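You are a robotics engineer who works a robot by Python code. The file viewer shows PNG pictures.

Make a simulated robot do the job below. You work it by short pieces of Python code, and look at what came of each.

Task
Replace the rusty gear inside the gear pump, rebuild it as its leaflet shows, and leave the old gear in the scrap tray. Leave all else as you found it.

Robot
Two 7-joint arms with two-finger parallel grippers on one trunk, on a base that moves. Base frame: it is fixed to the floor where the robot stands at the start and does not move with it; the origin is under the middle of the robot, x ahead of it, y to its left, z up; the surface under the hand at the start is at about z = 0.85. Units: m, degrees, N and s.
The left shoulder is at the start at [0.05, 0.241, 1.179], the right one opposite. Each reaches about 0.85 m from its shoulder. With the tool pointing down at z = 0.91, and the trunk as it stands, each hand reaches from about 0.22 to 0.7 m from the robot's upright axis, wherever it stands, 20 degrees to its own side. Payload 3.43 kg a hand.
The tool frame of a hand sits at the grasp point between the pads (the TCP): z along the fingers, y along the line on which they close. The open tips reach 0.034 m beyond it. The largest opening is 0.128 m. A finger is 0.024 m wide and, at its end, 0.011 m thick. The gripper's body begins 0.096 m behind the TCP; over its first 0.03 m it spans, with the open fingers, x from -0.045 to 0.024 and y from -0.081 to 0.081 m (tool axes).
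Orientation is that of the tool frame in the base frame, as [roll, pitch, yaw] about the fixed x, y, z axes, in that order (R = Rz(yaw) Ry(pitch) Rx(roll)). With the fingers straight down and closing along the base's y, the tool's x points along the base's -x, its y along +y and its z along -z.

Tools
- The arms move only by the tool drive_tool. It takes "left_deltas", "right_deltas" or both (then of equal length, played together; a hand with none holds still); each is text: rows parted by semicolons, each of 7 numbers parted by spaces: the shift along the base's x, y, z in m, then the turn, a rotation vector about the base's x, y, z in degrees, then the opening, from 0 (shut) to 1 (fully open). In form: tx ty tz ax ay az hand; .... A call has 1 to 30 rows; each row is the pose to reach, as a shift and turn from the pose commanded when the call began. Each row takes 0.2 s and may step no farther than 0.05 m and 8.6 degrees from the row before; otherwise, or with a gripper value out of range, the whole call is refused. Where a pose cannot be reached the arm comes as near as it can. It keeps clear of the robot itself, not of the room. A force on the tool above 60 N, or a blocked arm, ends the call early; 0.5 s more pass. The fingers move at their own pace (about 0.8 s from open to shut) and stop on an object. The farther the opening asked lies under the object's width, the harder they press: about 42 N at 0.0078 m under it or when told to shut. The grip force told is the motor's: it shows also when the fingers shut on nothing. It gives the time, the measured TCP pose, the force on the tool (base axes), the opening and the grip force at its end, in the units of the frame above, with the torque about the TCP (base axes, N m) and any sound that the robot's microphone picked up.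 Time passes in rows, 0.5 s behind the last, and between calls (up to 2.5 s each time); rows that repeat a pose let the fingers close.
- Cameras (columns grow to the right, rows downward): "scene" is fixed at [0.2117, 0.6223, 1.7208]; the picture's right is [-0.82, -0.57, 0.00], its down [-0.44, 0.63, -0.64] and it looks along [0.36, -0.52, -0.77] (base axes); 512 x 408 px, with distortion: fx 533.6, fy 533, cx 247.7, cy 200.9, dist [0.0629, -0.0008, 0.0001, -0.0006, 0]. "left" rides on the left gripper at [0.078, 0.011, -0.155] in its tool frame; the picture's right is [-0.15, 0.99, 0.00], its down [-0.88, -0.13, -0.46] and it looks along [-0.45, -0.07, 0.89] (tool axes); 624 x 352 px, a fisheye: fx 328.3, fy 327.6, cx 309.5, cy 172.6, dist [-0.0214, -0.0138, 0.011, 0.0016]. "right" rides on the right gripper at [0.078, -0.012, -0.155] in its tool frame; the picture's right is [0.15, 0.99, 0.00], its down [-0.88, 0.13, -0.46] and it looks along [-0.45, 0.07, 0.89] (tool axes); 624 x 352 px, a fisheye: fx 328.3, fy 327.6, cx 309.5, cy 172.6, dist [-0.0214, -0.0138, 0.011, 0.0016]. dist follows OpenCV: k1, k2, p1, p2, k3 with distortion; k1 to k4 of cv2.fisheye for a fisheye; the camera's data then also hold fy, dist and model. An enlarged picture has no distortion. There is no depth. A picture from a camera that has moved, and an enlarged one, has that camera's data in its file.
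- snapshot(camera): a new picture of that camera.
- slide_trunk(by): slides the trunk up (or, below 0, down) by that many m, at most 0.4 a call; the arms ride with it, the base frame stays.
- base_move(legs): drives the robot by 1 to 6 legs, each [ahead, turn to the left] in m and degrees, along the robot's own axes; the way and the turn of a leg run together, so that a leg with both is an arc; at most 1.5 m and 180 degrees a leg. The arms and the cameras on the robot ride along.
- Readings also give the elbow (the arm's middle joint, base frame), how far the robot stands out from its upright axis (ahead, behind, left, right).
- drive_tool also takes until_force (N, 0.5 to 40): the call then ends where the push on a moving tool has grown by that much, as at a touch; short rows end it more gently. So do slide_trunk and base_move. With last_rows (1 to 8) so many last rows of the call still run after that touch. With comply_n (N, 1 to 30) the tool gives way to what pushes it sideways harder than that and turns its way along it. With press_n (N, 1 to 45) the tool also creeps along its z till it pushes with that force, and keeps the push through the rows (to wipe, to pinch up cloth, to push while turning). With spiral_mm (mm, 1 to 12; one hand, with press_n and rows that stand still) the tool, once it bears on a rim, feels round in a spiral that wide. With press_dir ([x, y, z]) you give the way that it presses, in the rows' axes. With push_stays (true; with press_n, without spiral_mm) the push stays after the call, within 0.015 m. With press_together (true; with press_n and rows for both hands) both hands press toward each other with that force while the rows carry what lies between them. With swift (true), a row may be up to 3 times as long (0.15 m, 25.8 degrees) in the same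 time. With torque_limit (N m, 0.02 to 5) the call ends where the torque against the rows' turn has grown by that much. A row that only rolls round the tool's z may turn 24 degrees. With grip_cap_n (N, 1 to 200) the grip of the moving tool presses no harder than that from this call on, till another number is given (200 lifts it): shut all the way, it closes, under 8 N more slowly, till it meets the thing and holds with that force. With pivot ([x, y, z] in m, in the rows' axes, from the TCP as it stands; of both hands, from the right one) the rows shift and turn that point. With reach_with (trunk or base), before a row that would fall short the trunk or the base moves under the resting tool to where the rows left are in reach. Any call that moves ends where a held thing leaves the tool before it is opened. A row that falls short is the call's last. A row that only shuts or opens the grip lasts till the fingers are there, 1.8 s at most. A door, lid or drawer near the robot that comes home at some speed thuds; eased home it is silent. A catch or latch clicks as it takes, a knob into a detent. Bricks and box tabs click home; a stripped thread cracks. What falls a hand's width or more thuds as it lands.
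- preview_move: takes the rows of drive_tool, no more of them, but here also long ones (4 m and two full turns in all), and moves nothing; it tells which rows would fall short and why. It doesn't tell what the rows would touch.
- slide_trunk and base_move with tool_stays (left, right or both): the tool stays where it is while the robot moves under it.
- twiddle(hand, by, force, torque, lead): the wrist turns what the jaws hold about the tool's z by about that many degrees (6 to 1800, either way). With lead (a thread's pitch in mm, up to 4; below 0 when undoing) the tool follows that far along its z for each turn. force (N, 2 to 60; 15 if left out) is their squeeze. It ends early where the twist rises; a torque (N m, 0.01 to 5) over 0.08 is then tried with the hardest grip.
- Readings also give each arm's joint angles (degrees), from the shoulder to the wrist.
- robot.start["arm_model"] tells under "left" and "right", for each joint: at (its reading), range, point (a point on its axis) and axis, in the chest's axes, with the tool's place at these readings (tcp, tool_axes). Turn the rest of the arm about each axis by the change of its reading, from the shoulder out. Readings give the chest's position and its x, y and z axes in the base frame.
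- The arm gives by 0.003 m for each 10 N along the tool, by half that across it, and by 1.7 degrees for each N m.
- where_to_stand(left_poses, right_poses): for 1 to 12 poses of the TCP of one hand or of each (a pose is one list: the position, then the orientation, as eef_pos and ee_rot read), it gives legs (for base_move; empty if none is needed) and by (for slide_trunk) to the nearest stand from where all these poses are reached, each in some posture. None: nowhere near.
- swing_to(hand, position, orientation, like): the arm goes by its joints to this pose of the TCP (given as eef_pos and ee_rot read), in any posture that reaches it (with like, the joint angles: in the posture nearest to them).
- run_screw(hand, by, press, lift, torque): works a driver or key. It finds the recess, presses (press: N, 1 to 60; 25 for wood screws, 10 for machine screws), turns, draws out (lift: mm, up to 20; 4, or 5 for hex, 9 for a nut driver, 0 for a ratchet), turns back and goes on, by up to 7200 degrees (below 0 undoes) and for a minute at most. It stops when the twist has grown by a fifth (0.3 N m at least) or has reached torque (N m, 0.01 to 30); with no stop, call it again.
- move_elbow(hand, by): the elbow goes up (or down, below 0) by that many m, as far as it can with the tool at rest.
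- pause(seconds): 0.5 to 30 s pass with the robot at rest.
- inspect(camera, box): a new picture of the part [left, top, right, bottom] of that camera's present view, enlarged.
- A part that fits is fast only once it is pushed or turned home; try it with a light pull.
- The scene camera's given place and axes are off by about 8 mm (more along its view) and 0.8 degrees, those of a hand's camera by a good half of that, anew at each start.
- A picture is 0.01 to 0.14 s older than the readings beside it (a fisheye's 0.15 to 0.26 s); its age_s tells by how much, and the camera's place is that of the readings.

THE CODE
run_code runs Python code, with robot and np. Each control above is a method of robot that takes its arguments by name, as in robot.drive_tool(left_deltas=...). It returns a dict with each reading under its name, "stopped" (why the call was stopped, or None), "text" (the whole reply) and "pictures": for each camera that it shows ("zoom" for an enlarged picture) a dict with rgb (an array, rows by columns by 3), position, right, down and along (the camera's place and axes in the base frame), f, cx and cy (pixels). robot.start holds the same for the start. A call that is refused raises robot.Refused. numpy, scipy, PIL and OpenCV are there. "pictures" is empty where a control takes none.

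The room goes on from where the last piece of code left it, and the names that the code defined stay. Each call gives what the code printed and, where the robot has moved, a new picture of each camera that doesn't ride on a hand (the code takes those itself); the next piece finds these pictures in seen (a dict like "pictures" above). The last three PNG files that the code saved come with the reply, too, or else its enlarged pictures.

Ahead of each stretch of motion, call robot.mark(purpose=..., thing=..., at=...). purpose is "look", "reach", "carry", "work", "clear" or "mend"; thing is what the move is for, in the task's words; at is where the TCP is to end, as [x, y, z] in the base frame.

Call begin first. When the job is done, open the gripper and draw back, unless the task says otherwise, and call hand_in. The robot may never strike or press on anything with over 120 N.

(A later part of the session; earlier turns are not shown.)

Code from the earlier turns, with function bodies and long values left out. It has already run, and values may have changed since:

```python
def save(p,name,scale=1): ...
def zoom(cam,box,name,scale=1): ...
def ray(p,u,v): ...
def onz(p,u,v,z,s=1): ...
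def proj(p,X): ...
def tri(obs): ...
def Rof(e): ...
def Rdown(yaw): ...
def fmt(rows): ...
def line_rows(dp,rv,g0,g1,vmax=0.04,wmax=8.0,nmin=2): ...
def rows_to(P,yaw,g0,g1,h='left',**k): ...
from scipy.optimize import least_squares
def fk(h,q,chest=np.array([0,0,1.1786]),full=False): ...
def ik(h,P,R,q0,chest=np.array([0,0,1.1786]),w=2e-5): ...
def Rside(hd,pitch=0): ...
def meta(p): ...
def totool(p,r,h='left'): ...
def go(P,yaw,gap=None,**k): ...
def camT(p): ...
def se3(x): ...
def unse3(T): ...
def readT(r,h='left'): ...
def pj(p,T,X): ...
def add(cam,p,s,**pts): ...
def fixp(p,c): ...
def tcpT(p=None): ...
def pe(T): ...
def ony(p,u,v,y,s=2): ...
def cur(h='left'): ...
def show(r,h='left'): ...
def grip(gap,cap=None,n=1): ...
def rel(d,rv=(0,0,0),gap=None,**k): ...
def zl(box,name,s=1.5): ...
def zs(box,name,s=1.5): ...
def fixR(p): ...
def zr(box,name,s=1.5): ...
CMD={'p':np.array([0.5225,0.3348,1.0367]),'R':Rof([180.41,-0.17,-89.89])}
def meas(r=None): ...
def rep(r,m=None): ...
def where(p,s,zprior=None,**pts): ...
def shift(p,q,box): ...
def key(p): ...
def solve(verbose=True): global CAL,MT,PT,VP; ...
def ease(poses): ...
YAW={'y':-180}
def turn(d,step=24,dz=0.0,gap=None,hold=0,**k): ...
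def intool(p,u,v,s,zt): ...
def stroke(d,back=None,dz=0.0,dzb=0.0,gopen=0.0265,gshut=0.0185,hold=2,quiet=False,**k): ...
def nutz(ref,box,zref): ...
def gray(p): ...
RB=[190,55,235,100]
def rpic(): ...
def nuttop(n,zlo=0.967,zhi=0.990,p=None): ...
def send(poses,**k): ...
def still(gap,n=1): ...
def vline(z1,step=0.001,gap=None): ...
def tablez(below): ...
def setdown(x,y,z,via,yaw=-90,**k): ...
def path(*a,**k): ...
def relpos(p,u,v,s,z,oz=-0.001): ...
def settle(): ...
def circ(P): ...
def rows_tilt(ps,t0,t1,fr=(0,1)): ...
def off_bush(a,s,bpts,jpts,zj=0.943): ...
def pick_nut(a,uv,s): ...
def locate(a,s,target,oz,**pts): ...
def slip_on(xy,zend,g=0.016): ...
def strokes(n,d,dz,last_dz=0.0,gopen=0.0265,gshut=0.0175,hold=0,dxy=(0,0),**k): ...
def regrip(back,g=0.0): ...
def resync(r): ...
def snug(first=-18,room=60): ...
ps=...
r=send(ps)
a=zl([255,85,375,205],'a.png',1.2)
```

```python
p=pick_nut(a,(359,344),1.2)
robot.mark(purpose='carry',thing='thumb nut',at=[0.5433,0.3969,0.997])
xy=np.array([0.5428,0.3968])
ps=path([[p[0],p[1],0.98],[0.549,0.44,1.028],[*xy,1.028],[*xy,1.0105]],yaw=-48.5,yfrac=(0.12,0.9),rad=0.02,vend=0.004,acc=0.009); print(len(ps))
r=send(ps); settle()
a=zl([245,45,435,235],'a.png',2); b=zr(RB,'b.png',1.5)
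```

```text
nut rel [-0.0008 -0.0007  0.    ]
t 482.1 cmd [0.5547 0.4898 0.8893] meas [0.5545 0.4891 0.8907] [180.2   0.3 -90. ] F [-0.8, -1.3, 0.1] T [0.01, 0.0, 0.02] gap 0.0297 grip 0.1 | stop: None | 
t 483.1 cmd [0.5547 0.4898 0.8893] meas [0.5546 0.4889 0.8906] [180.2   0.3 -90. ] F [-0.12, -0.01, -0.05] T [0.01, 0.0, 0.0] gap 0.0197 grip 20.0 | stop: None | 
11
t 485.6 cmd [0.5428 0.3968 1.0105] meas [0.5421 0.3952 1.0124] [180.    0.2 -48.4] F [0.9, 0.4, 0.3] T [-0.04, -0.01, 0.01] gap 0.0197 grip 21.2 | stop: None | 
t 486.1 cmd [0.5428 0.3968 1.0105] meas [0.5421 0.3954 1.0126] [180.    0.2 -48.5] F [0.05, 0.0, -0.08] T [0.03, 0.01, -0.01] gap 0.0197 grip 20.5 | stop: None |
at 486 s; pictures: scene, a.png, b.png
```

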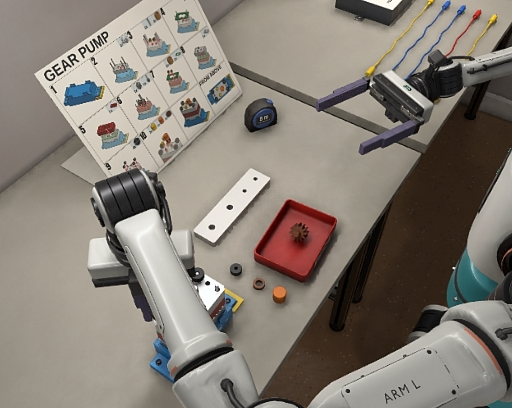

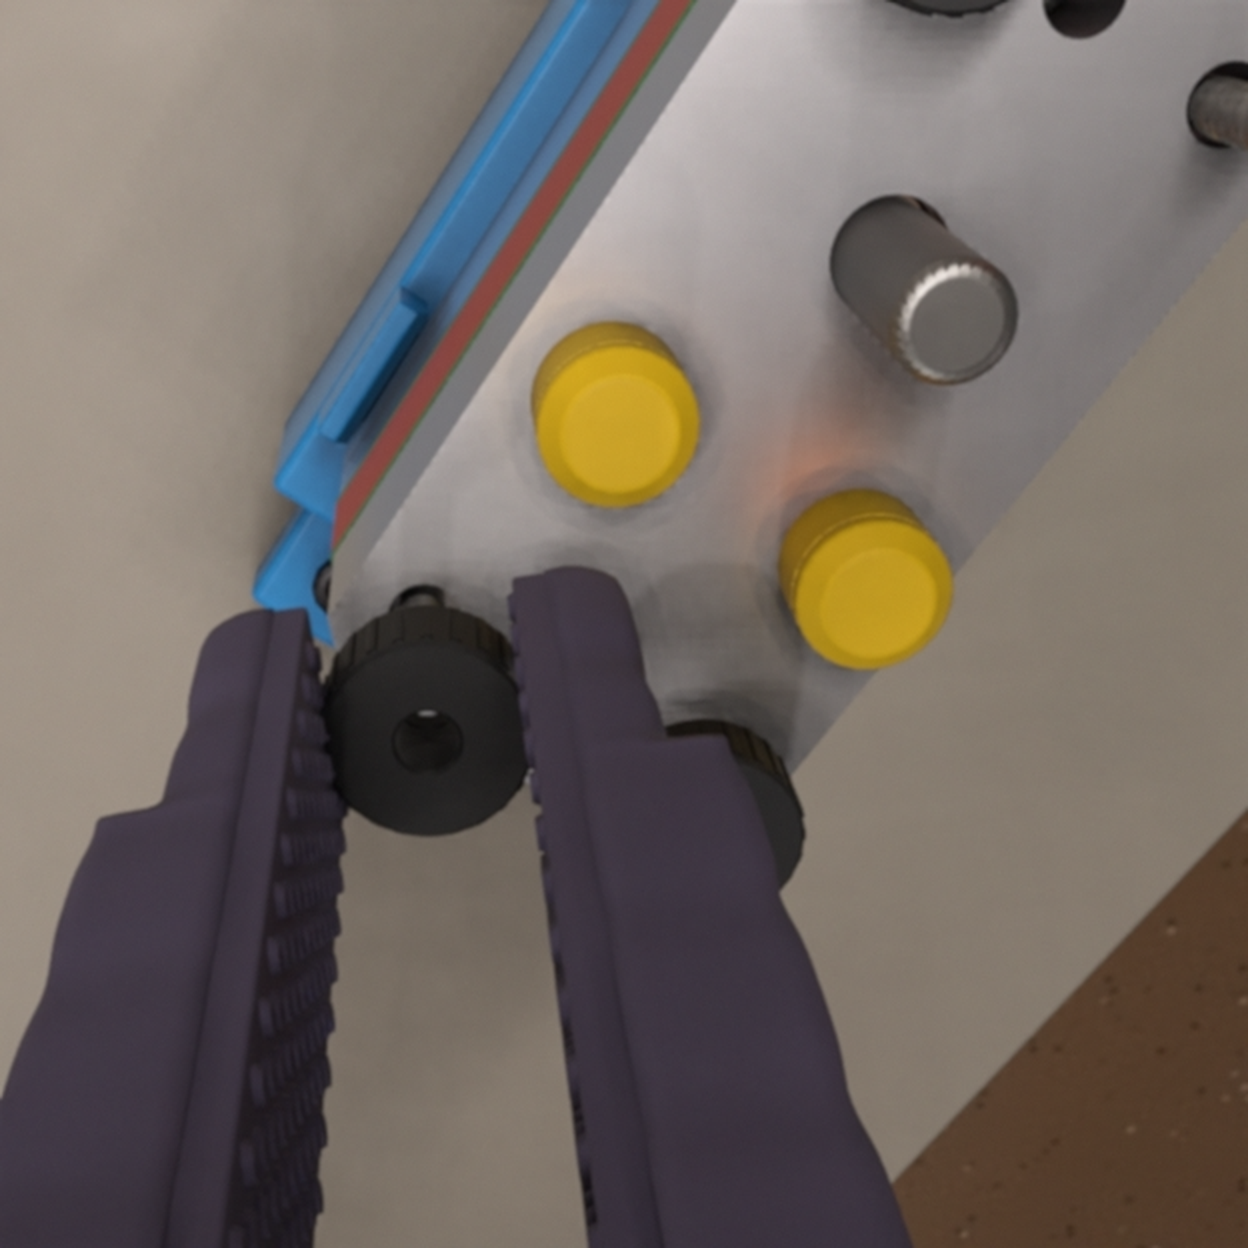

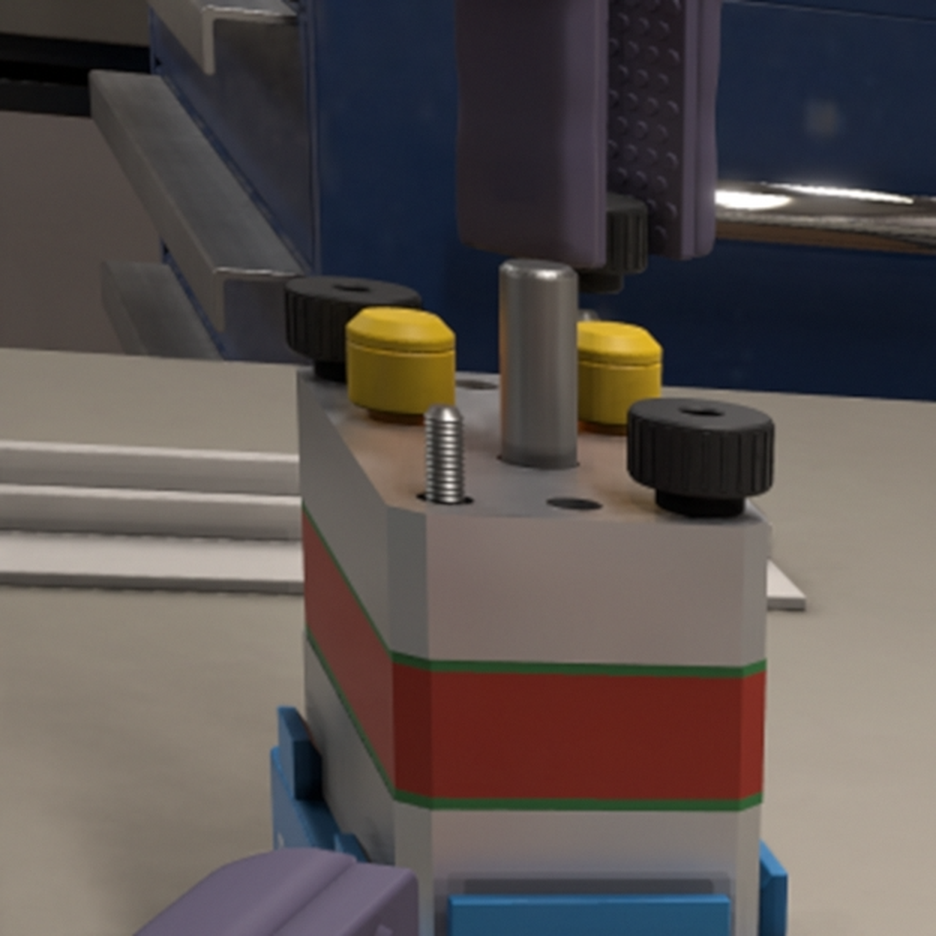

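```python
bot=ony(b,598,293,.390,1.5)[2]; print('hub',bot,bot+0.039-CMD['p'][2],'x hub right edge -7/stud',ony(b,624,282,.397,1.5)[0]-0.007,ony(b,588,315,.397,1.5)[0])
for oz in (0.0005,0.0015):
    st=locate(a,2,'C',oz,y1=(876,600),y2=(620,430),sh=(957,325))
    nu=relpos(a,427,741,2,bot+0.015,oz)[:2]; print('stud',st,'nut',nu,st-nu)
    e=relpos(a,421,586,2,.9539,oz)-Rdown(YAW['y']).apply([0.00425,0,0]); print('   hole',e[:2],e[:2]-nu)
```

```text
hub 0.970843033034821 -0.0006569669651790289 x hub right edge -7/stud 0.5429471672255258 0.543689952070996
scale 0.9957 yaw -0.98 res mm [[-0.15, 0.22], [-0.05, -0.11], [0.2, -0.11]]
stud [ 0.0012 -0.0003] nut [-0.0007  0.0009] [ 0.0019 -0.0012]
   hole [-0.0004  0.0001] [ 0.0003 -0.0008]
scale 1.0008 yaw -1.01 res mm [[-0.07, 0.18], [-0.14, -0.17], [0.21, -0.01]]
stud [ 0.0009 -0.0001] nut [-0.0009  0.0013] [ 0.0019 -0.0014]
   hole [-0.0006  0.0004] [ 0.0004 -0.0009]
at 486 s; pictures: none, as the robot has not moved
```

```python
a1=zl([282,120,342,180],'a.png',1.5); a2=zl([370,10,470,110],'b.png',1.5)
```

```text
at 486 s; pictures: a.png, b.png
```

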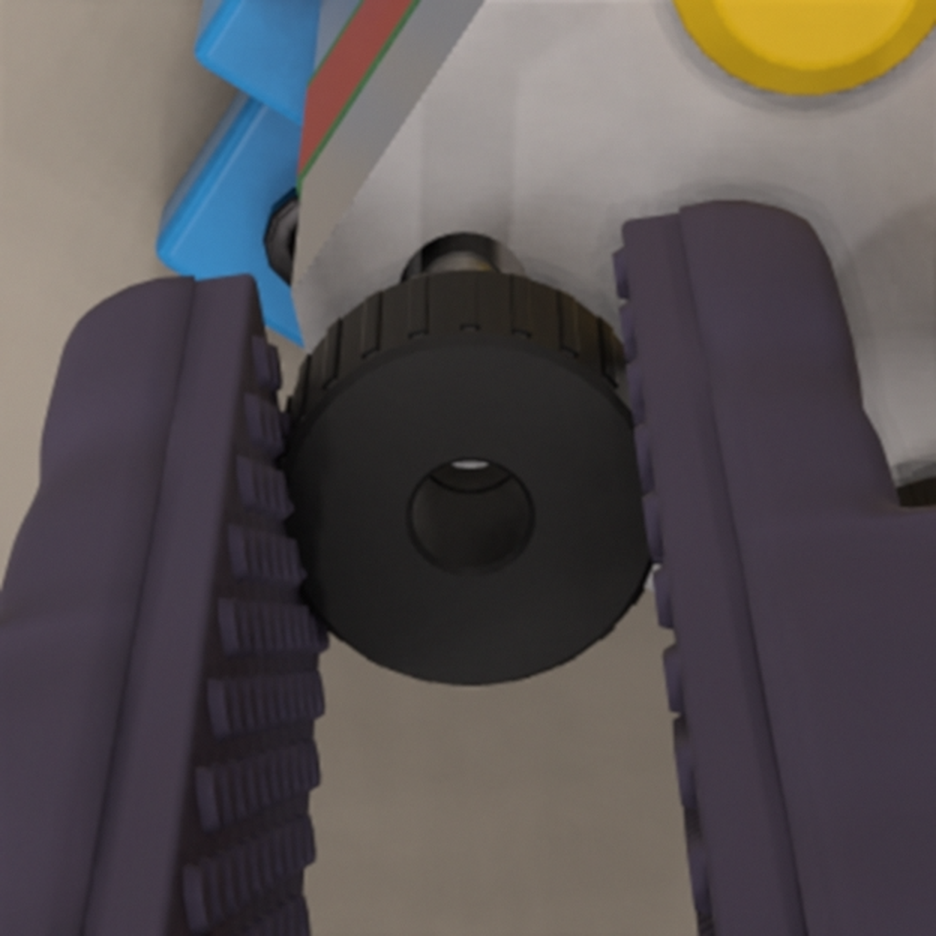

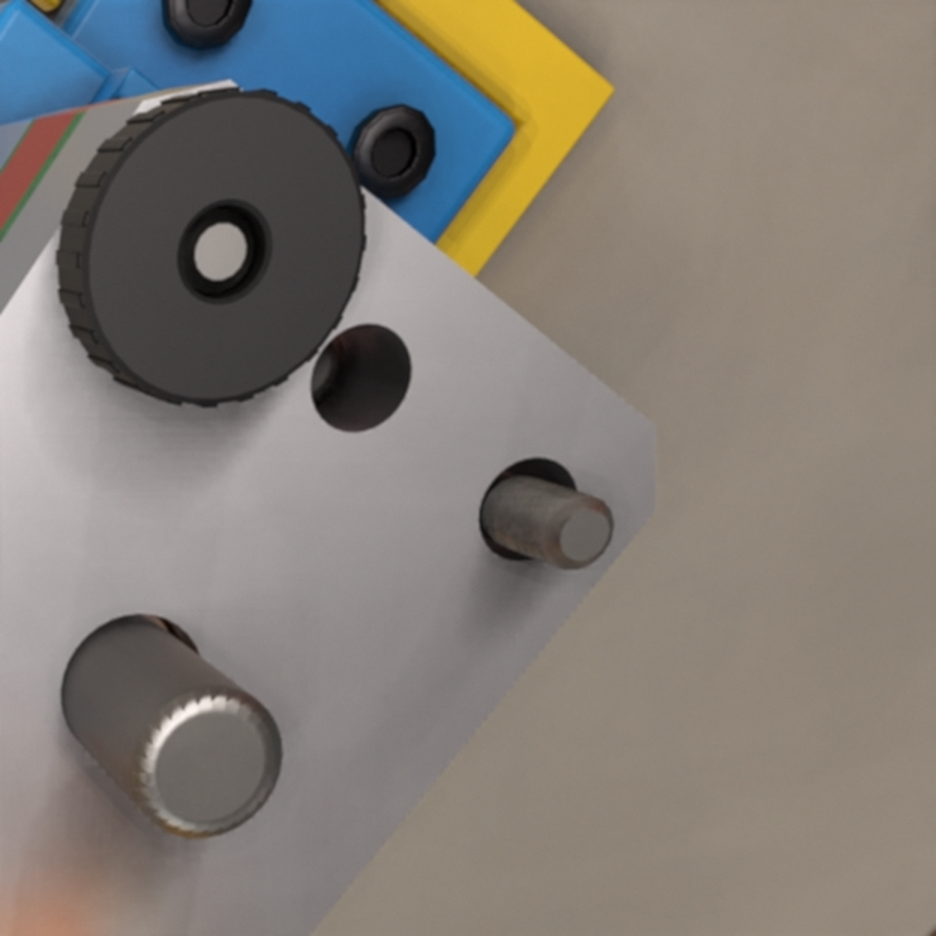

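```python
def circR(P,R,c0=(0,0)):
    P=np.array(P)[:,:2]; s=least_squares(lambda c:(np.linalg.norm(P-c,axis=1)-R)*1e3,np.array(c0,float)); return s.x
oz=0.0012
nu=relpos(a1,471,516,1.5,bot+0.015,oz)[:2]
h=circR([relpos(a1,*uv,1.5,.9539,oz) for uv in [(401,282),(412,260),(430,243),(463,232),(500,243),(524,270)]],0.00425)
print('nut',nu,'hole',h,h-nu)
A_=relpos(a2,221,251,1.5,.9678,oz)[:2];B_=relpos(a2,585,535,1.5,.9678,oz)[:2]; print(A_,B_,np.linalg.norm(A_-B_),np.degrees(np.arctan2(*(A_-B_)[::-1])))
Bh=circ([relpos(a2,*uv,1.5,.9539,oz) for uv in [(479,515),(490,548),(520,561),(490,482),(538,458),(570,475),(578,490)]]); print('B hole',Bh[:2],'stud-hole',B_-Bh[0])
print('yaw from A-C',np.degrees(np.arctan2(*(h-A_)[::-1])),np.linalg.norm(h-A_))
print('stud lateral',relpos(a1,461,272,1.5,.9539,oz)[:2]-nu)
```

```text
nut [-0.001   0.0012] hole [-0.0003  0.0003] [ 0.0008 -0.001 ]
[ 0.0002 -0.0912] [-0.0389 -0.0915] 0.039116297000716074 0.42279185162324623
B hole (array([-0.039, -0.092]), np.float64(0.0042930133692559175)) stud-hole [0.0001 0.0005]
yaw from A-C 90.3104868601944 0.09154339367641733
stud lateral [ 0.0018 -0.0022]
at 486 s; pictures: none, as the robot has not moved
```

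```python
xyC=CMD['p'][:2]+[0.0008,-0.0007]
robot.mark(purpose="carry",thing="nut C onto its stud",at=[float(xyC[0]),float(xyC[1]),0.9968])
r=slip_on(xyC,0.9968)
print(r['text'])
a=zr(RB,'r.png',6) if True else None
b=zl([255,90,375,210],'l.png',4)
```

```text
t 488.5 cmd [0.5436 0.3961 0.9968] meas [0.5434 0.3955 0.9982] [180.1   0.2 -48.4] F [-0.23, 0.87, 0.58] T [0.04, 0.01, 0.04] gap 0.0197 grip 21.0 | stop: None | 
clock: 488.5
left_eef_pos: [0.5425, 0.3946, 0.9975]
left_ee_rot: [-179.9, 0.2, -48.4]
left_wrist_force: [0.1, 1.1, -0.3]
left_mean force: [-0.23, 0.87, 0.58]
left_wrist_torque: [0.04, 0.01, 0.04]
left_finger_gap: 0.0197
left_grip_force: 21.0
left_joint angles: [92.1, 64.8, -84.5, 91.9, -89.0, 97.6, -21.3]
left_elbow: [0.272, 0.5133, 1.1937]
right_eef_pos: [0.4915, -0.1207, 1.0013]
right_ee_rot: [-163.1, -89.7, 48.4]
right_wrist_force: [-0.1, -0.4, -0.1]
right_mean force: [0.36, -0.25, 0.17]
right_wrist_torque: [0.0, 0.0, 0.01]
right_finger_gap: 0.1281
right_grip_force: 0.1
right_joint angles: [17.4, 69.0, -45.5, 119.4, -4.1, 23.9, -119.2]
right_elbow: [0.1715, -0.5262, 1.0745]
left joints allow a turn about the tool's z of: [150.0, -190.0]
trunk travel left (down, up): [-0.36, 0.041]
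robot x, y, heading: [0.0718, -0.0006, 0.1]
stands out: [0.538, 0.28, 0.574, 0.596]
chest position: [0.0693, -0.0008, 1.1872]
chest axes: [[1.0, 0.0, 0.0001], [0.0, 1.0, -0.0001], [-0.0001, 0.0001, 1.0]]
at 489 s; pictures: scene
```

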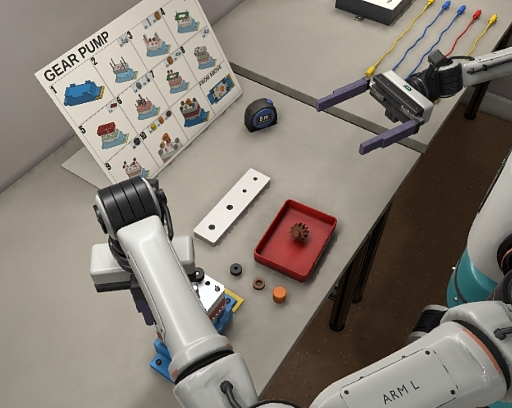

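View /workdir/runs/start0/r.png

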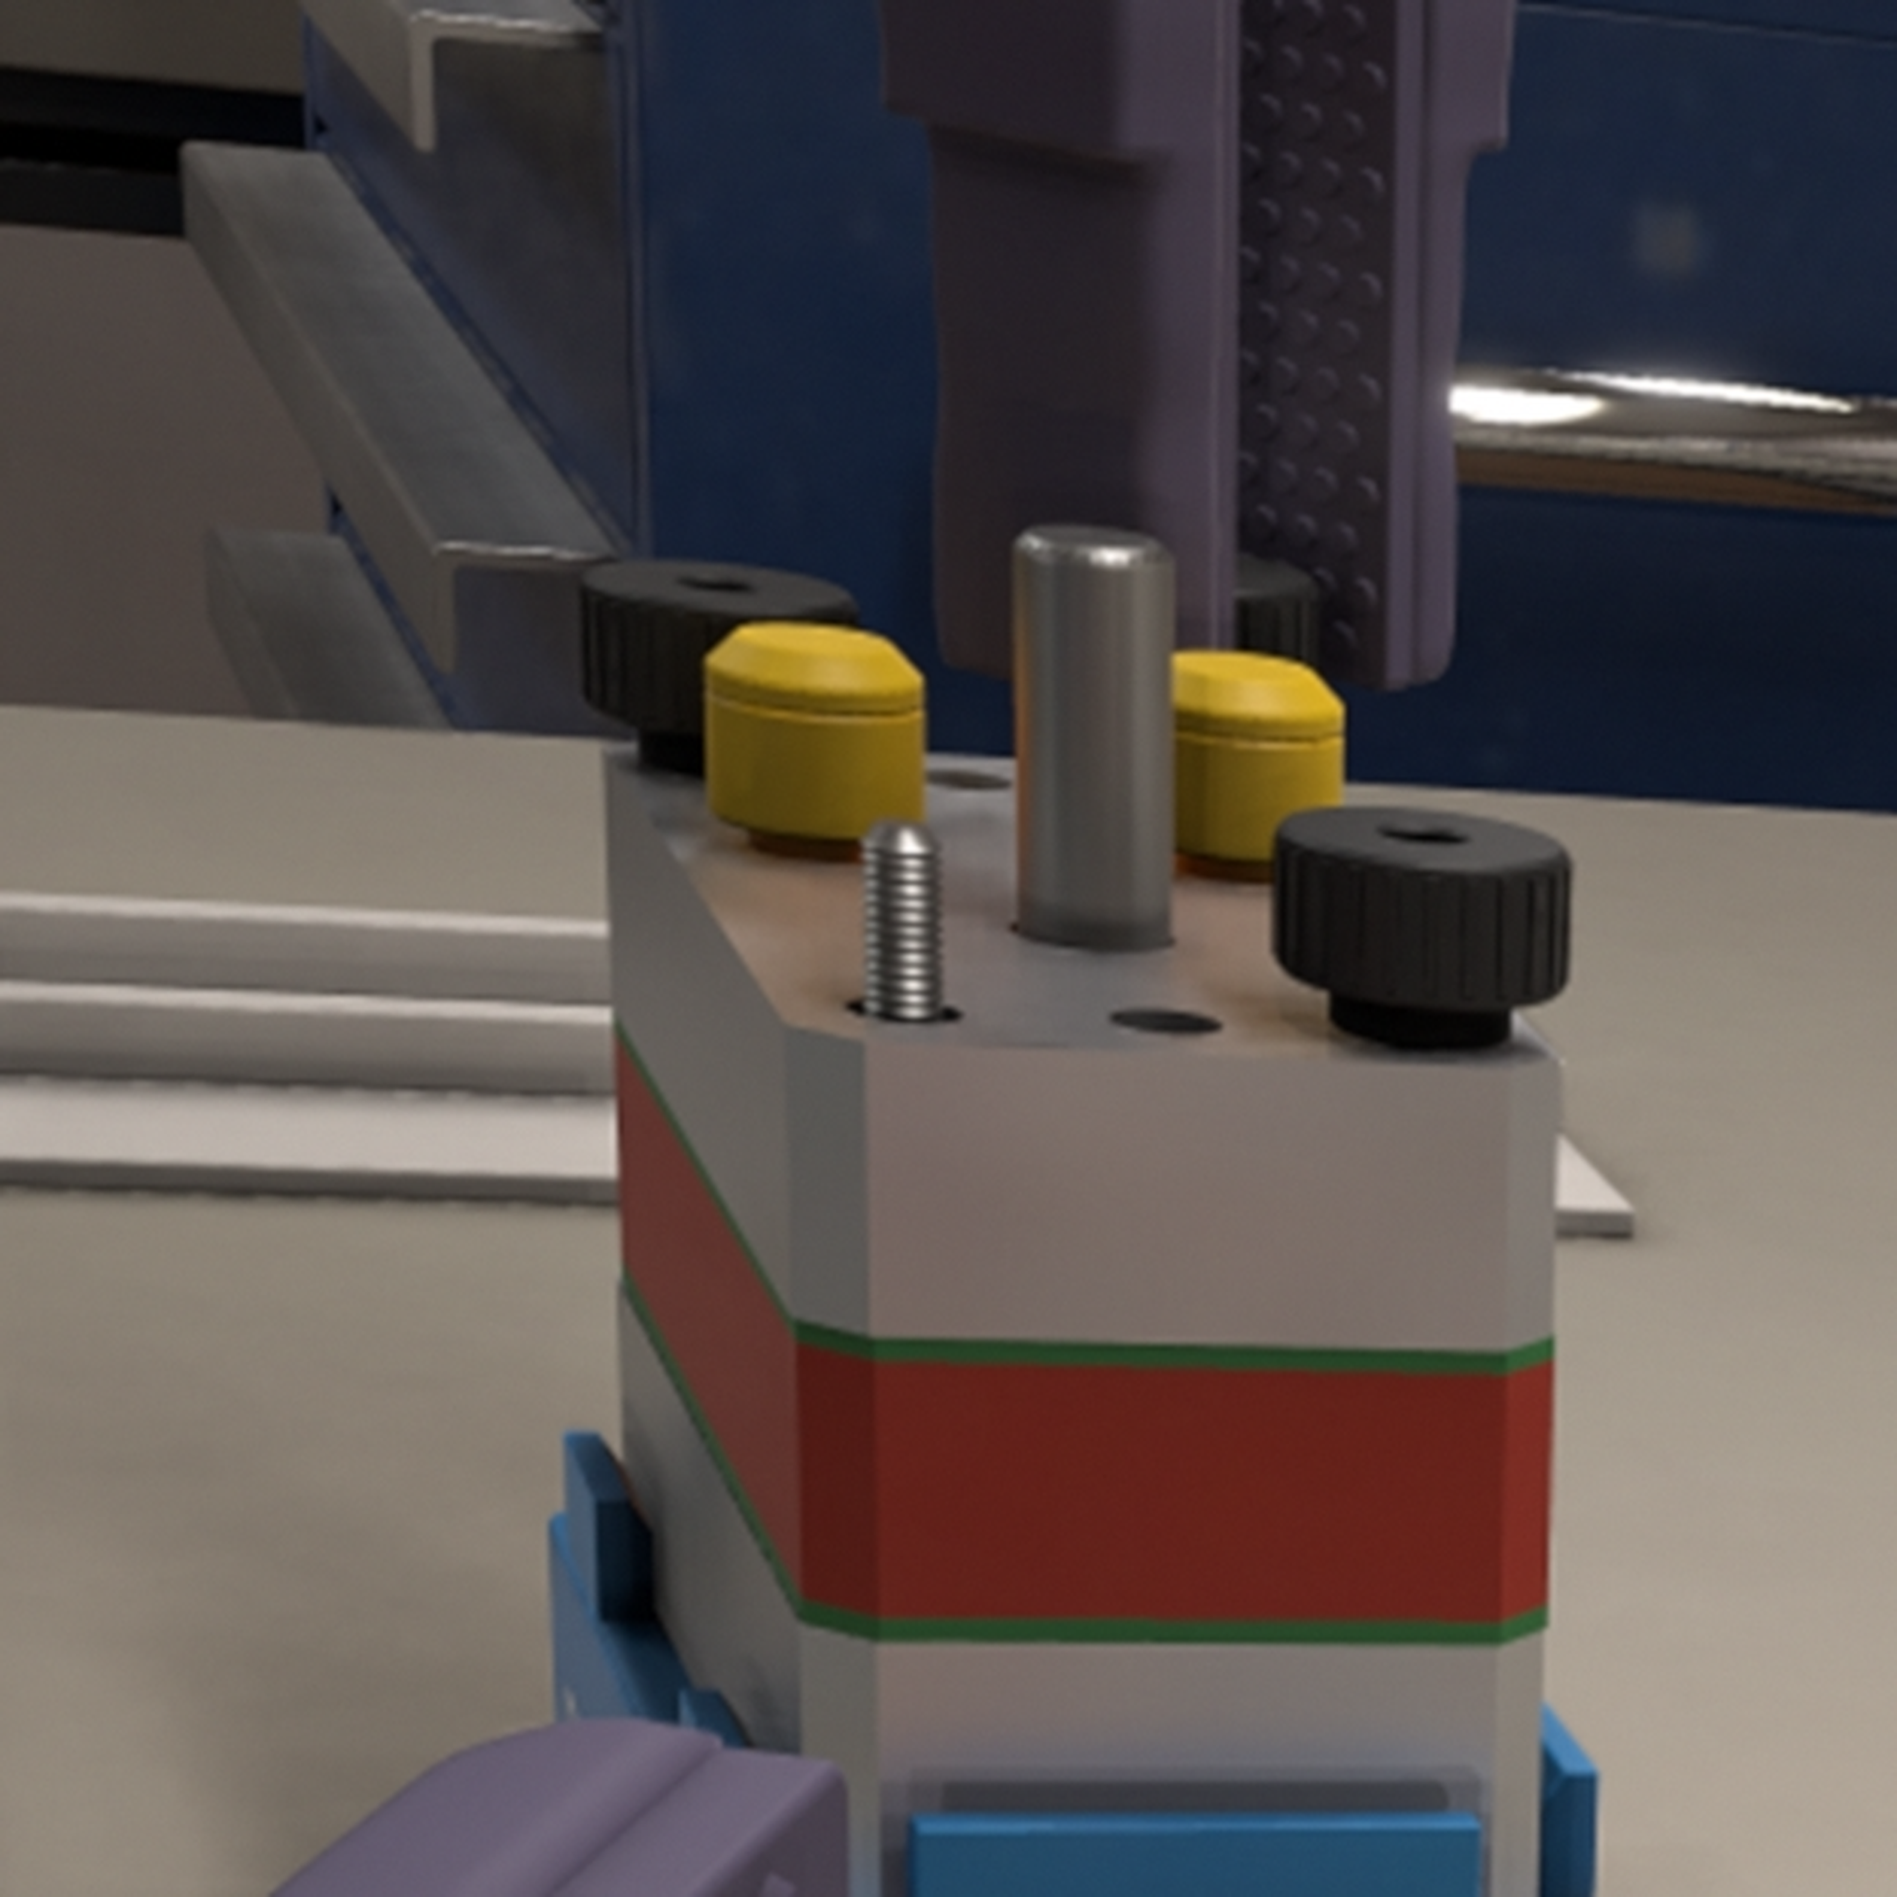

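```python
from PIL import Image
for f in ('r.png','l.png'): print(f, Image.open(f).size)
```

```text
r.png (3744, 3744)
l.png (2496, 2496)
at 489 s; pictures: none, as the robot has not moved
```

```python
robot.mark(purpose="work",thing="nut C, screw it down",at=[float(xyC[0]),float(xyC[1]),0.9925])
r=turn(-92,dz=-0.0009)
if r['stopped'] is None:
    r=strokes(3,-92,-0.000256,torque_limit=0.08)
a=zr(RB,'r.png',1.3)
b=zl([255,90,375,210],'l.png',1.2)
```

```text
t 489.8 cmd [0.5436 0.3961 0.9959] meas [0.5427 0.3963 0.9986] [ 180.     0.  -141.1] F [-2.5, 0.9, 2.0] T [0.02, 0.01, 0.01] gap 0.0197 grip 20.4 | stop: None | 
t 499.5 z 0.9951 F [-1.8, 0.3, -0.1] T [-0.03, -0.05, 0.02] grip 11.9
at 499 s; pictures: scene, r.png, l.png
```

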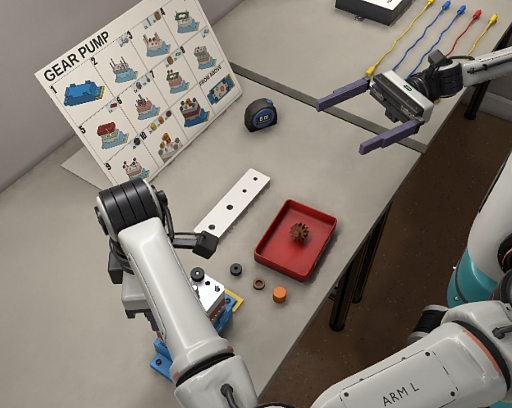

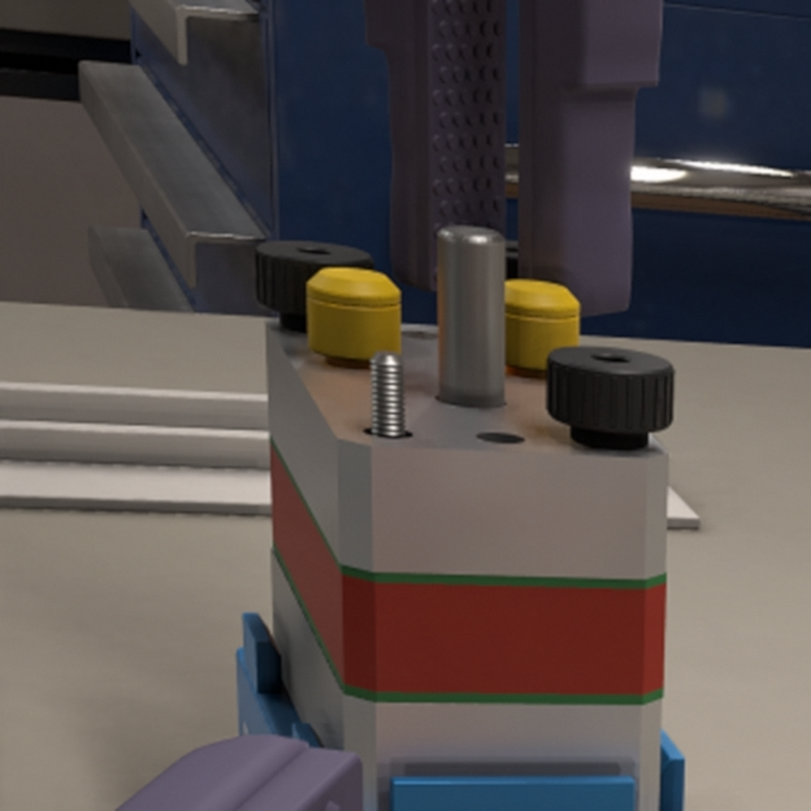

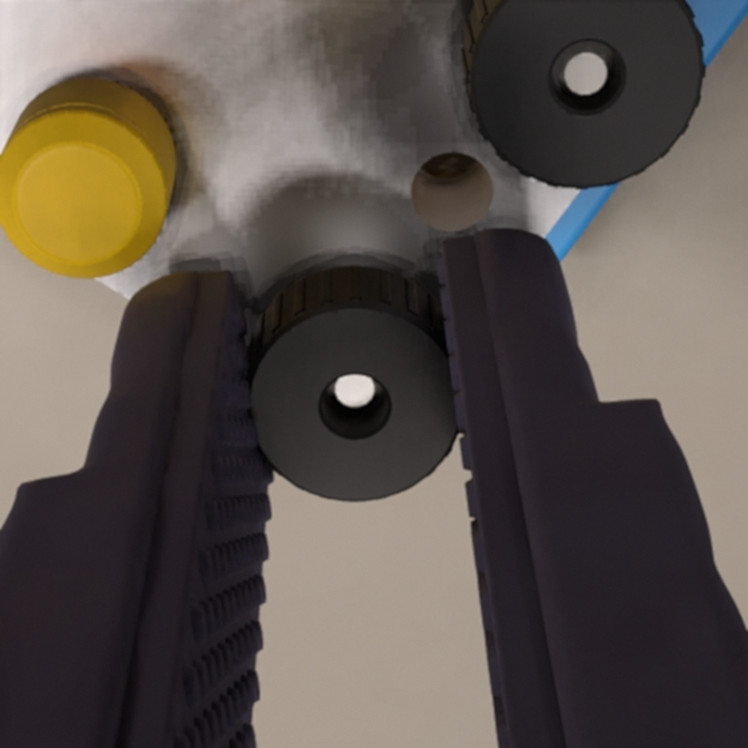

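```python
n=4
for k in range(3):
    r=strokes(3,-92,-0.000256,torque_limit=0.08); n+=3
    if r['stopped'] is not None: break
print(n, r['stopped'], CMD['p'], YAW)
a=zr(RB,'r.png',1.3)
b=zl([255,90,375,210],'l.png',1.2)
```

```text
t 508.7 z 0.9944 F [-4.2, 0.4, 2.6] T [-0.06, 0.05, 0.0] grip 11.5
t 518.6 z 0.9936 F [-2.7, 1.0, 0.3] T [0.06, 0.0, 0.04] grip 11.3
t 527.5 z 0.9928 F [-3.1, 0.7, -0.2] T [-0.02, 0.02, 0.01] grip 11.6
13 None [0.5436 0.3961 0.9928] {'y': np.float64(-140.5)}
at 527 s; pictures: scene, r.png, l.png
```

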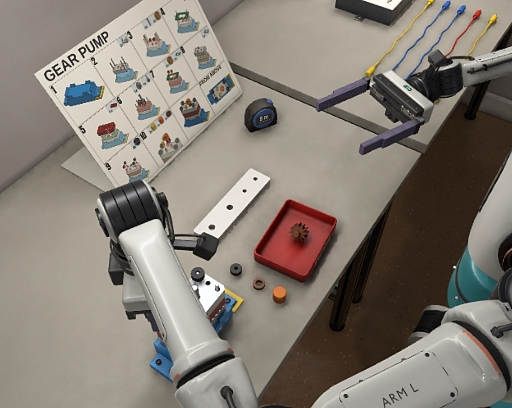

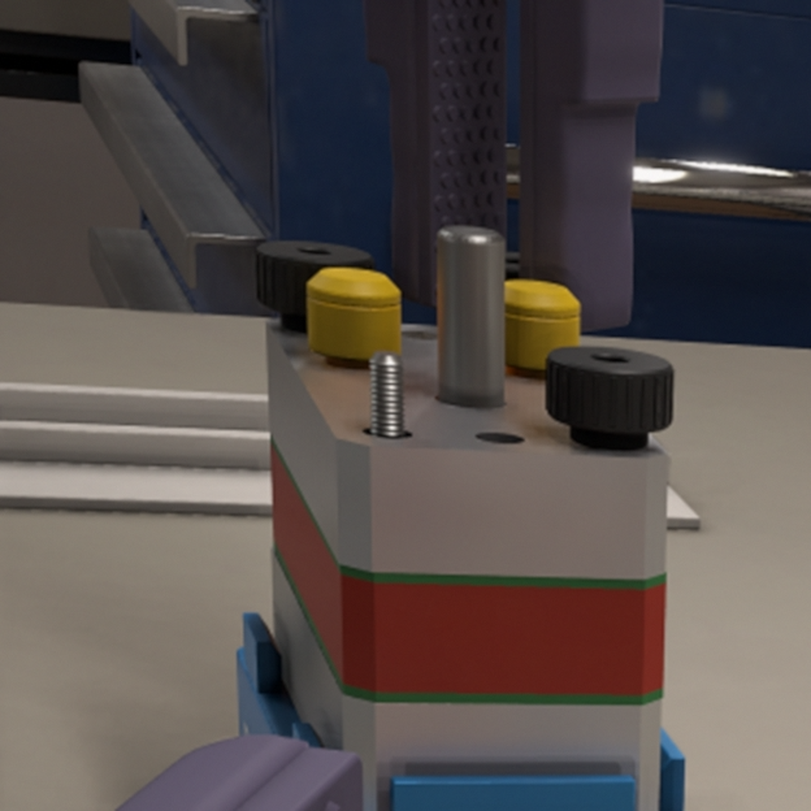

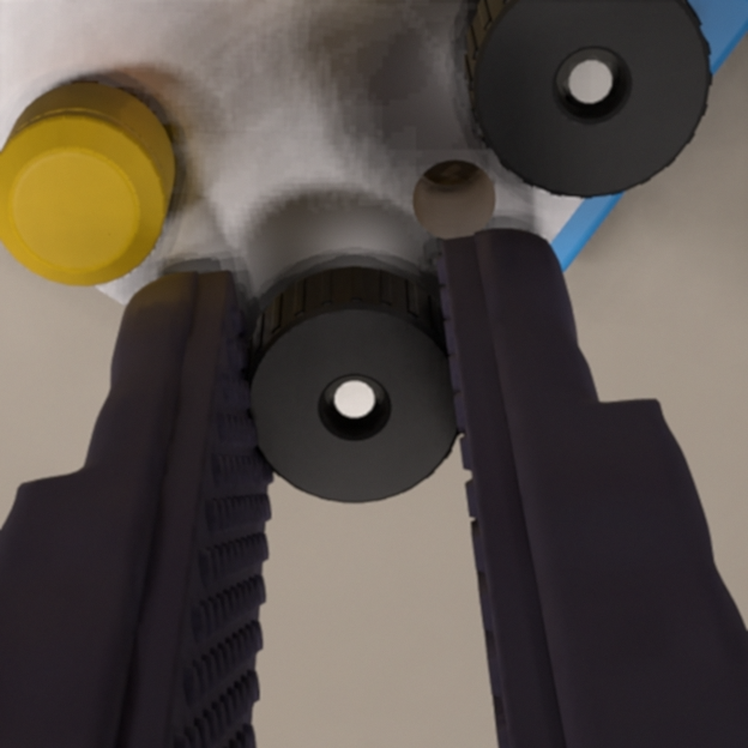

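```python
r=strokes(3,-92,-0.000256,torque_limit=0.08); n+=3
print(n, r['stopped'], CMD['p'], YAW); print(r['text'])
a=zr(RB,'r.png',1.3)
b=zl([255,90,375,210],'l.png',1.2)
```

```text
t 536.8 z 0.9921 F [-1.6, 2.0, -0.2] T [0.03, -0.06, -0.01] grip 12.0
16 None [0.5436 0.3961 0.9921] {'y': np.float64(-140.5)}
clock: 536.8
left_eef_pos: [0.5424, 0.3955, 0.9931]
left_ee_rot: [180.0, 0.0, -140.7]
left_wrist_force: [-1.6, 2.0, -0.2]
left_wrist_torque: [0.03, -0.06, -0.01]
left_finger_gap: 0.0201
left_grip_force: 12.0
left_joint angles: [88.5, 64.9, -80.9, 92.3, -90.4, 97.7, -113.4]
left_elbow: [0.2684, 0.5104, 1.1865]
right_eef_pos: [0.4899, -0.1205, 1.0005]
right_ee_rot: [-160.4, -89.7, 45.6]
right_wrist_force: [-1.2, -0.3, 0.4]
right_wrist_torque: [0.04, -0.03, -0.01]
right_finger_gap: 0.1281
right_grip_force: 0.0
right_joint angles: [17.5, 68.9, -46.0, 119.1, -3.8, 24.1, -119.8]
right_elbow: [0.1713, -0.5264, 1.0749]
left joints allow a turn about the tool's z of: [50.0, -280.0]
trunk travel left (down, up): [-0.359, 0.042]
robot x, y, heading: [0.0718, -0.0006, 0.1]
stands out: [0.532, 0.28, 0.576, 0.596]
chest position: [0.0696, 0.0011, 1.1891]
chest axes: [[1.0, 0.0001, 0.0003], [-0.0001, 1.0, -0.0001], [-0.0003, 0.0001, 1.0]]
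at 537 s; pictures: scene, r.png, l.png
```

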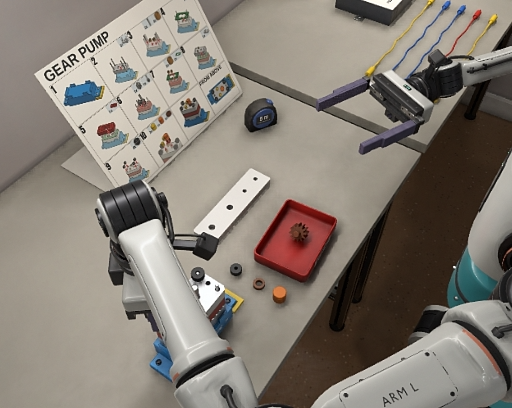

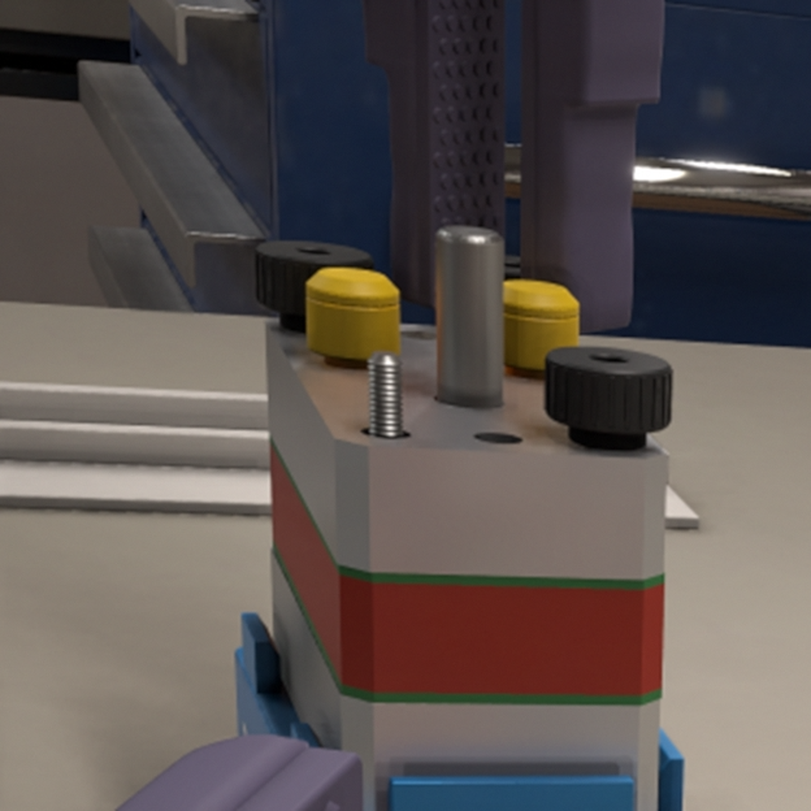

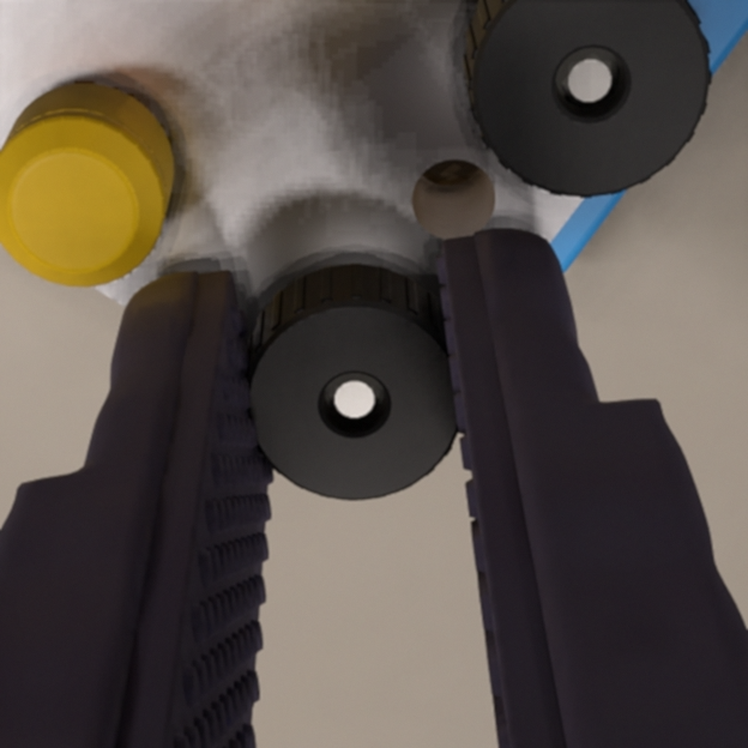

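```python
r=strokes(2,-92,-0.0001,torque_limit=0.08); n+=2
print(n, r['stopped'], CMD['p'], YAW); print(r['text'])
a=zr(RB,'r.png',1.3)
b=zl([255,90,375,210],'l.png',1.2)
```

```text
t 539.9 cmd [0.5436 0.3961 0.9921] meas [0.543  0.3954 0.9928] [180.    0.3 -61.4] F [-0.4, 0.4, 0.6] T [0.05, 0.05, -0.01] gap 0.0201 grip 11.0 | stop: stopped in row 8 (left hand): the torque grew by the amount asked; the commanded pose is now the measured one | stopped in row 8 (left hand): the torque grew by the amount asked; the commanded pose is now the measured one
18 stopped in row 8 (left hand): the torque grew by the amount asked; the commanded pose is now the measured one [0.5436 0.3961 0.9921] {'y': np.float64(-140.5)}
clock: 539.9
left_eef_pos: [0.5423, 0.3952, 0.9933]
left_ee_rot: [-180.0, 0.3, -61.4]
left_wrist_force: [-0.4, 0.4, 0.6]
left_wrist_torque: [0.05, 0.05, -0.01]
left_finger_gap: 0.0201
left_grip_force: 11.0
left_joint angles: [88.2, 64.6, -80.7, 92.0, -90.7, 97.9, -34.3]
left_elbow: [0.2682, 0.5137, 1.19]
right_eef_pos: [0.4902, -0.1205, 1.001]
right_ee_rot: [-162.4, -89.7, 47.7]
right_wrist_force: [-0.4, 0.3, -0.3]
right_wrist_torque: [0.0, 0.03, 0.01]
right_finger_gap: 0.1281
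right_grip_force: 0.2
right_joint angles: [17.4, 68.8, -45.9, 119.0, -3.8, 24.1, -119.9]
right_elbow: [0.1699, -0.5252, 1.0749]
left joints allow a turn about the tool's z of: [130.0, -200.0]
trunk travel left (down, up): [-0.361, 0.04]
robot x, y, heading: [0.0718, -0.0006, 0.1]
stands out: [0.542, 0.28, 0.575, 0.596]
chest position: [0.0694, -0.0004, 1.1896]
chest axes: [[1.0, 0.0, 0.0], [0.0, 1.0, -0.0001], [0.0, 0.0001, 1.0]]
stopped in row 8 (left hand): the torque grew by the amount asked; the commanded pose is now the measured one
at 540 s; pictures: scene, r.png, l.png
```

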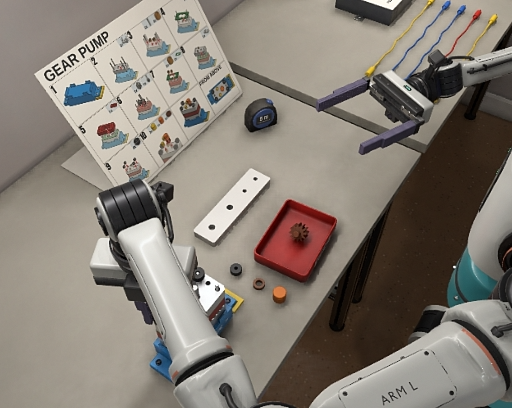

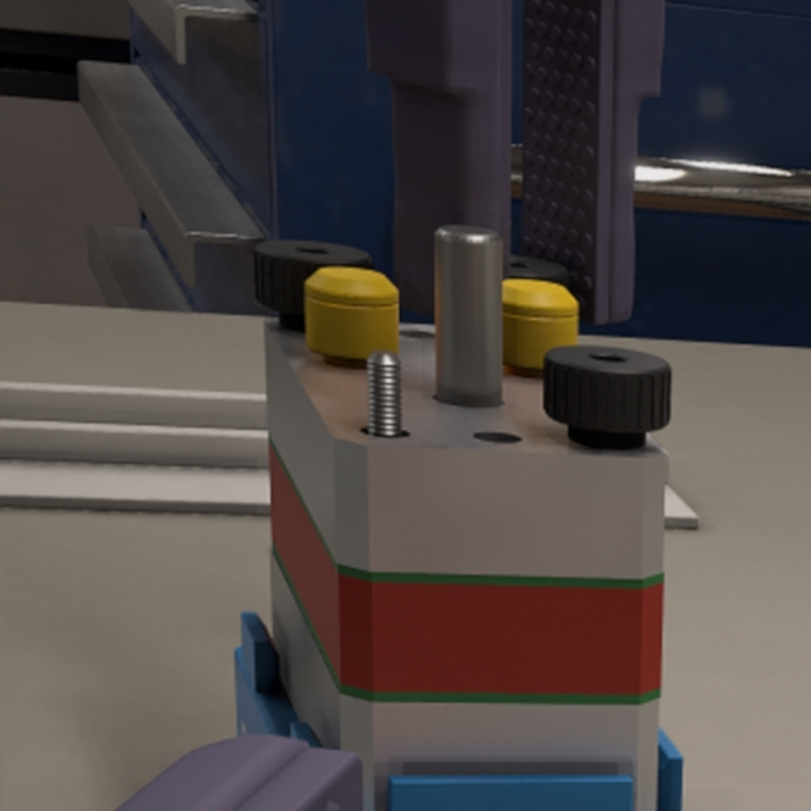

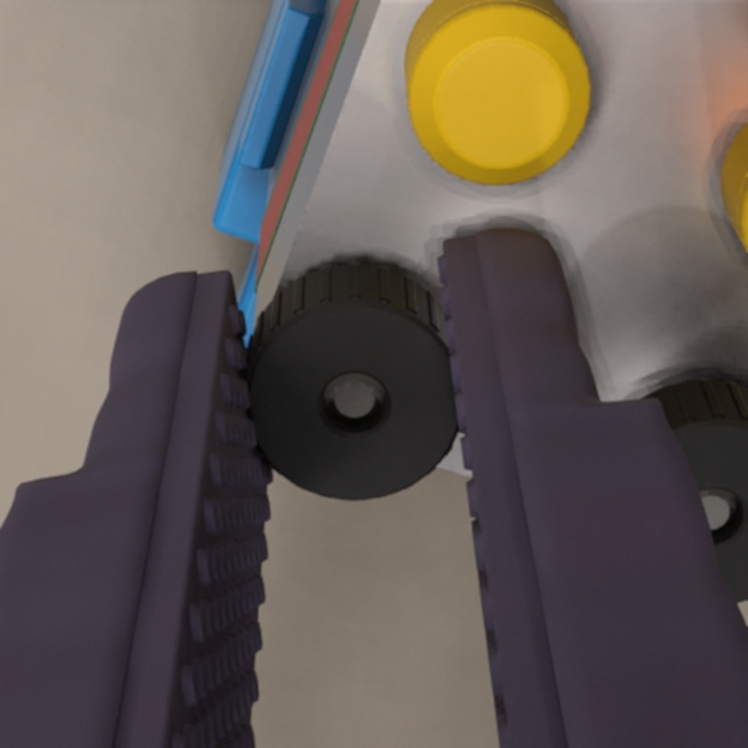

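```python
resync(r)
robot.mark(purpose="work",thing="nut C, snug it",at=[float(x) for x in CMD['p']])
r=snug(first=-18,room=76)
a=zr(RB,'r.png',1.3)
```

```text
resync [0.543  0.3954 0.9928] -61.46
t 540.4 cmd [0.543  0.3954 0.9928] meas [0.5431 0.3954 0.9928] [180.    0.2 -61.4] F [0.11, 0.45, 0.4] T [-0.04, -0.03, -0.01] gap 0.0193 grip 40.6 | stop: None | 
t 541.6 cmd [0.543  0.3954 0.9928] meas [0.5425 0.3956 0.9929] [180.    0.2 -79.3] F [0.1, 0.2, 0.4] T [-0.02, 0.02, 0.28] gap 0.0193 grip 39.7 | stop: None | 
snugged by -18.000000000000007 Tz 0.28
at 542 s; pictures: scene, r.png
```

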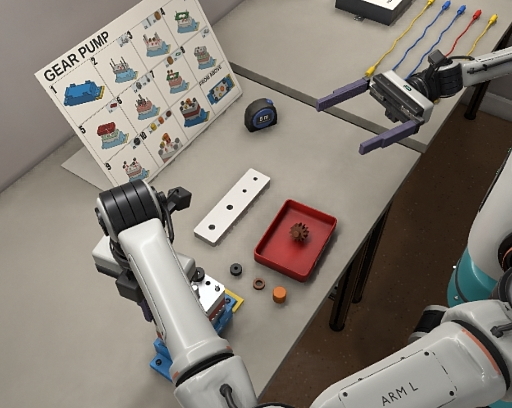

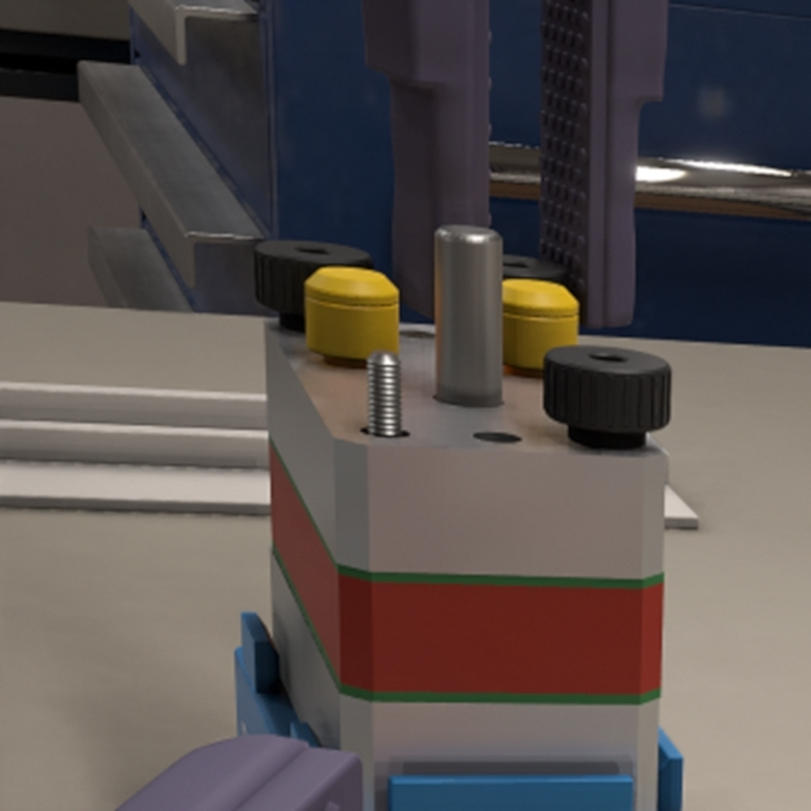

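```python
p=CMD['p'].copy()
robot.mark(purpose="clear",thing="nut C",at=[float(p[0]),float(p[1]),1.034])
r=send(still(0.0265))
robot.mark(purpose="reach",thing="nut B",at=[0.535,0.212,0.911])
ps=path([[p[0],p[1],1.036],[0.535,0.212,1.036],[0.535,0.212,0.911]],yaw=0,gap=0.030,rad=0.022,yfrac=(0.13,0.8),gfrac=(0.2,0.6))
print(len(ps)); print(np.round([list(q[0])+[q[1]] for q in ps],3))
r=send(ps); settle()
a=zl([255,85,375,205],'l.png',1.2)
```

```text
t 542.3 cmd [0.543  0.3954 0.9928] meas [0.5435 0.3958 0.9929] [180.    0.2 -80. ] F [0.44, 0.26, 0.08] T [0.0, 0.03, 0.01] gap 0.0262 grip 0.0 | stop: None | 
17
[[  0.543   0.395   0.998 -79.46 ]
 [  0.543   0.395   1.011 -79.46 ]
 [  0.543   0.389   1.031 -79.46 ]
 [  0.542   0.367   1.036 -72.567]
 [  0.541   0.344   1.036 -64.348]
 [  0.54    0.321   1.036 -56.128]
 [  0.539   0.298   1.036 -47.908]
 [  0.538   0.275   1.036 -39.689]
 [  0.537   0.251   1.036 -31.469]
 [  0.536   0.228   1.035 -23.25 ]
 [  0.535   0.213   1.021 -15.03 ]
 [  0.535   0.212   0.997  -6.811]
 [  0.535   0.212   0.974   0.   ]
 [  0.535   0.212   0.951   0.   ]
 [  0.535   0.212   0.93    0.   ]
 [  0.535   0.212   0.916   0.   ]
 [  0.535   0.212   0.911   0.   ]]
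t 546.0 cmd [0.535 0.212 0.911] meas [0.5345 0.2114 0.9107] [180.2   0.2  -0.3] F [-0.4, 0.1, 0.1] T [0.0, 0.0, -0.01] gap 0.0299 grip 0.0 | stop: None | 
t 546.5 cmd [0.535 0.212 0.911] meas [0.5339 0.2109 0.9116] [180.2   0.1  -0.3] F [-0.28, 0.37, 0.35] T [0.02, -0.01, -0.02] gap 0.0299 grip 0.0 | stop: None |
at 547 s; pictures: scene, l.png
```

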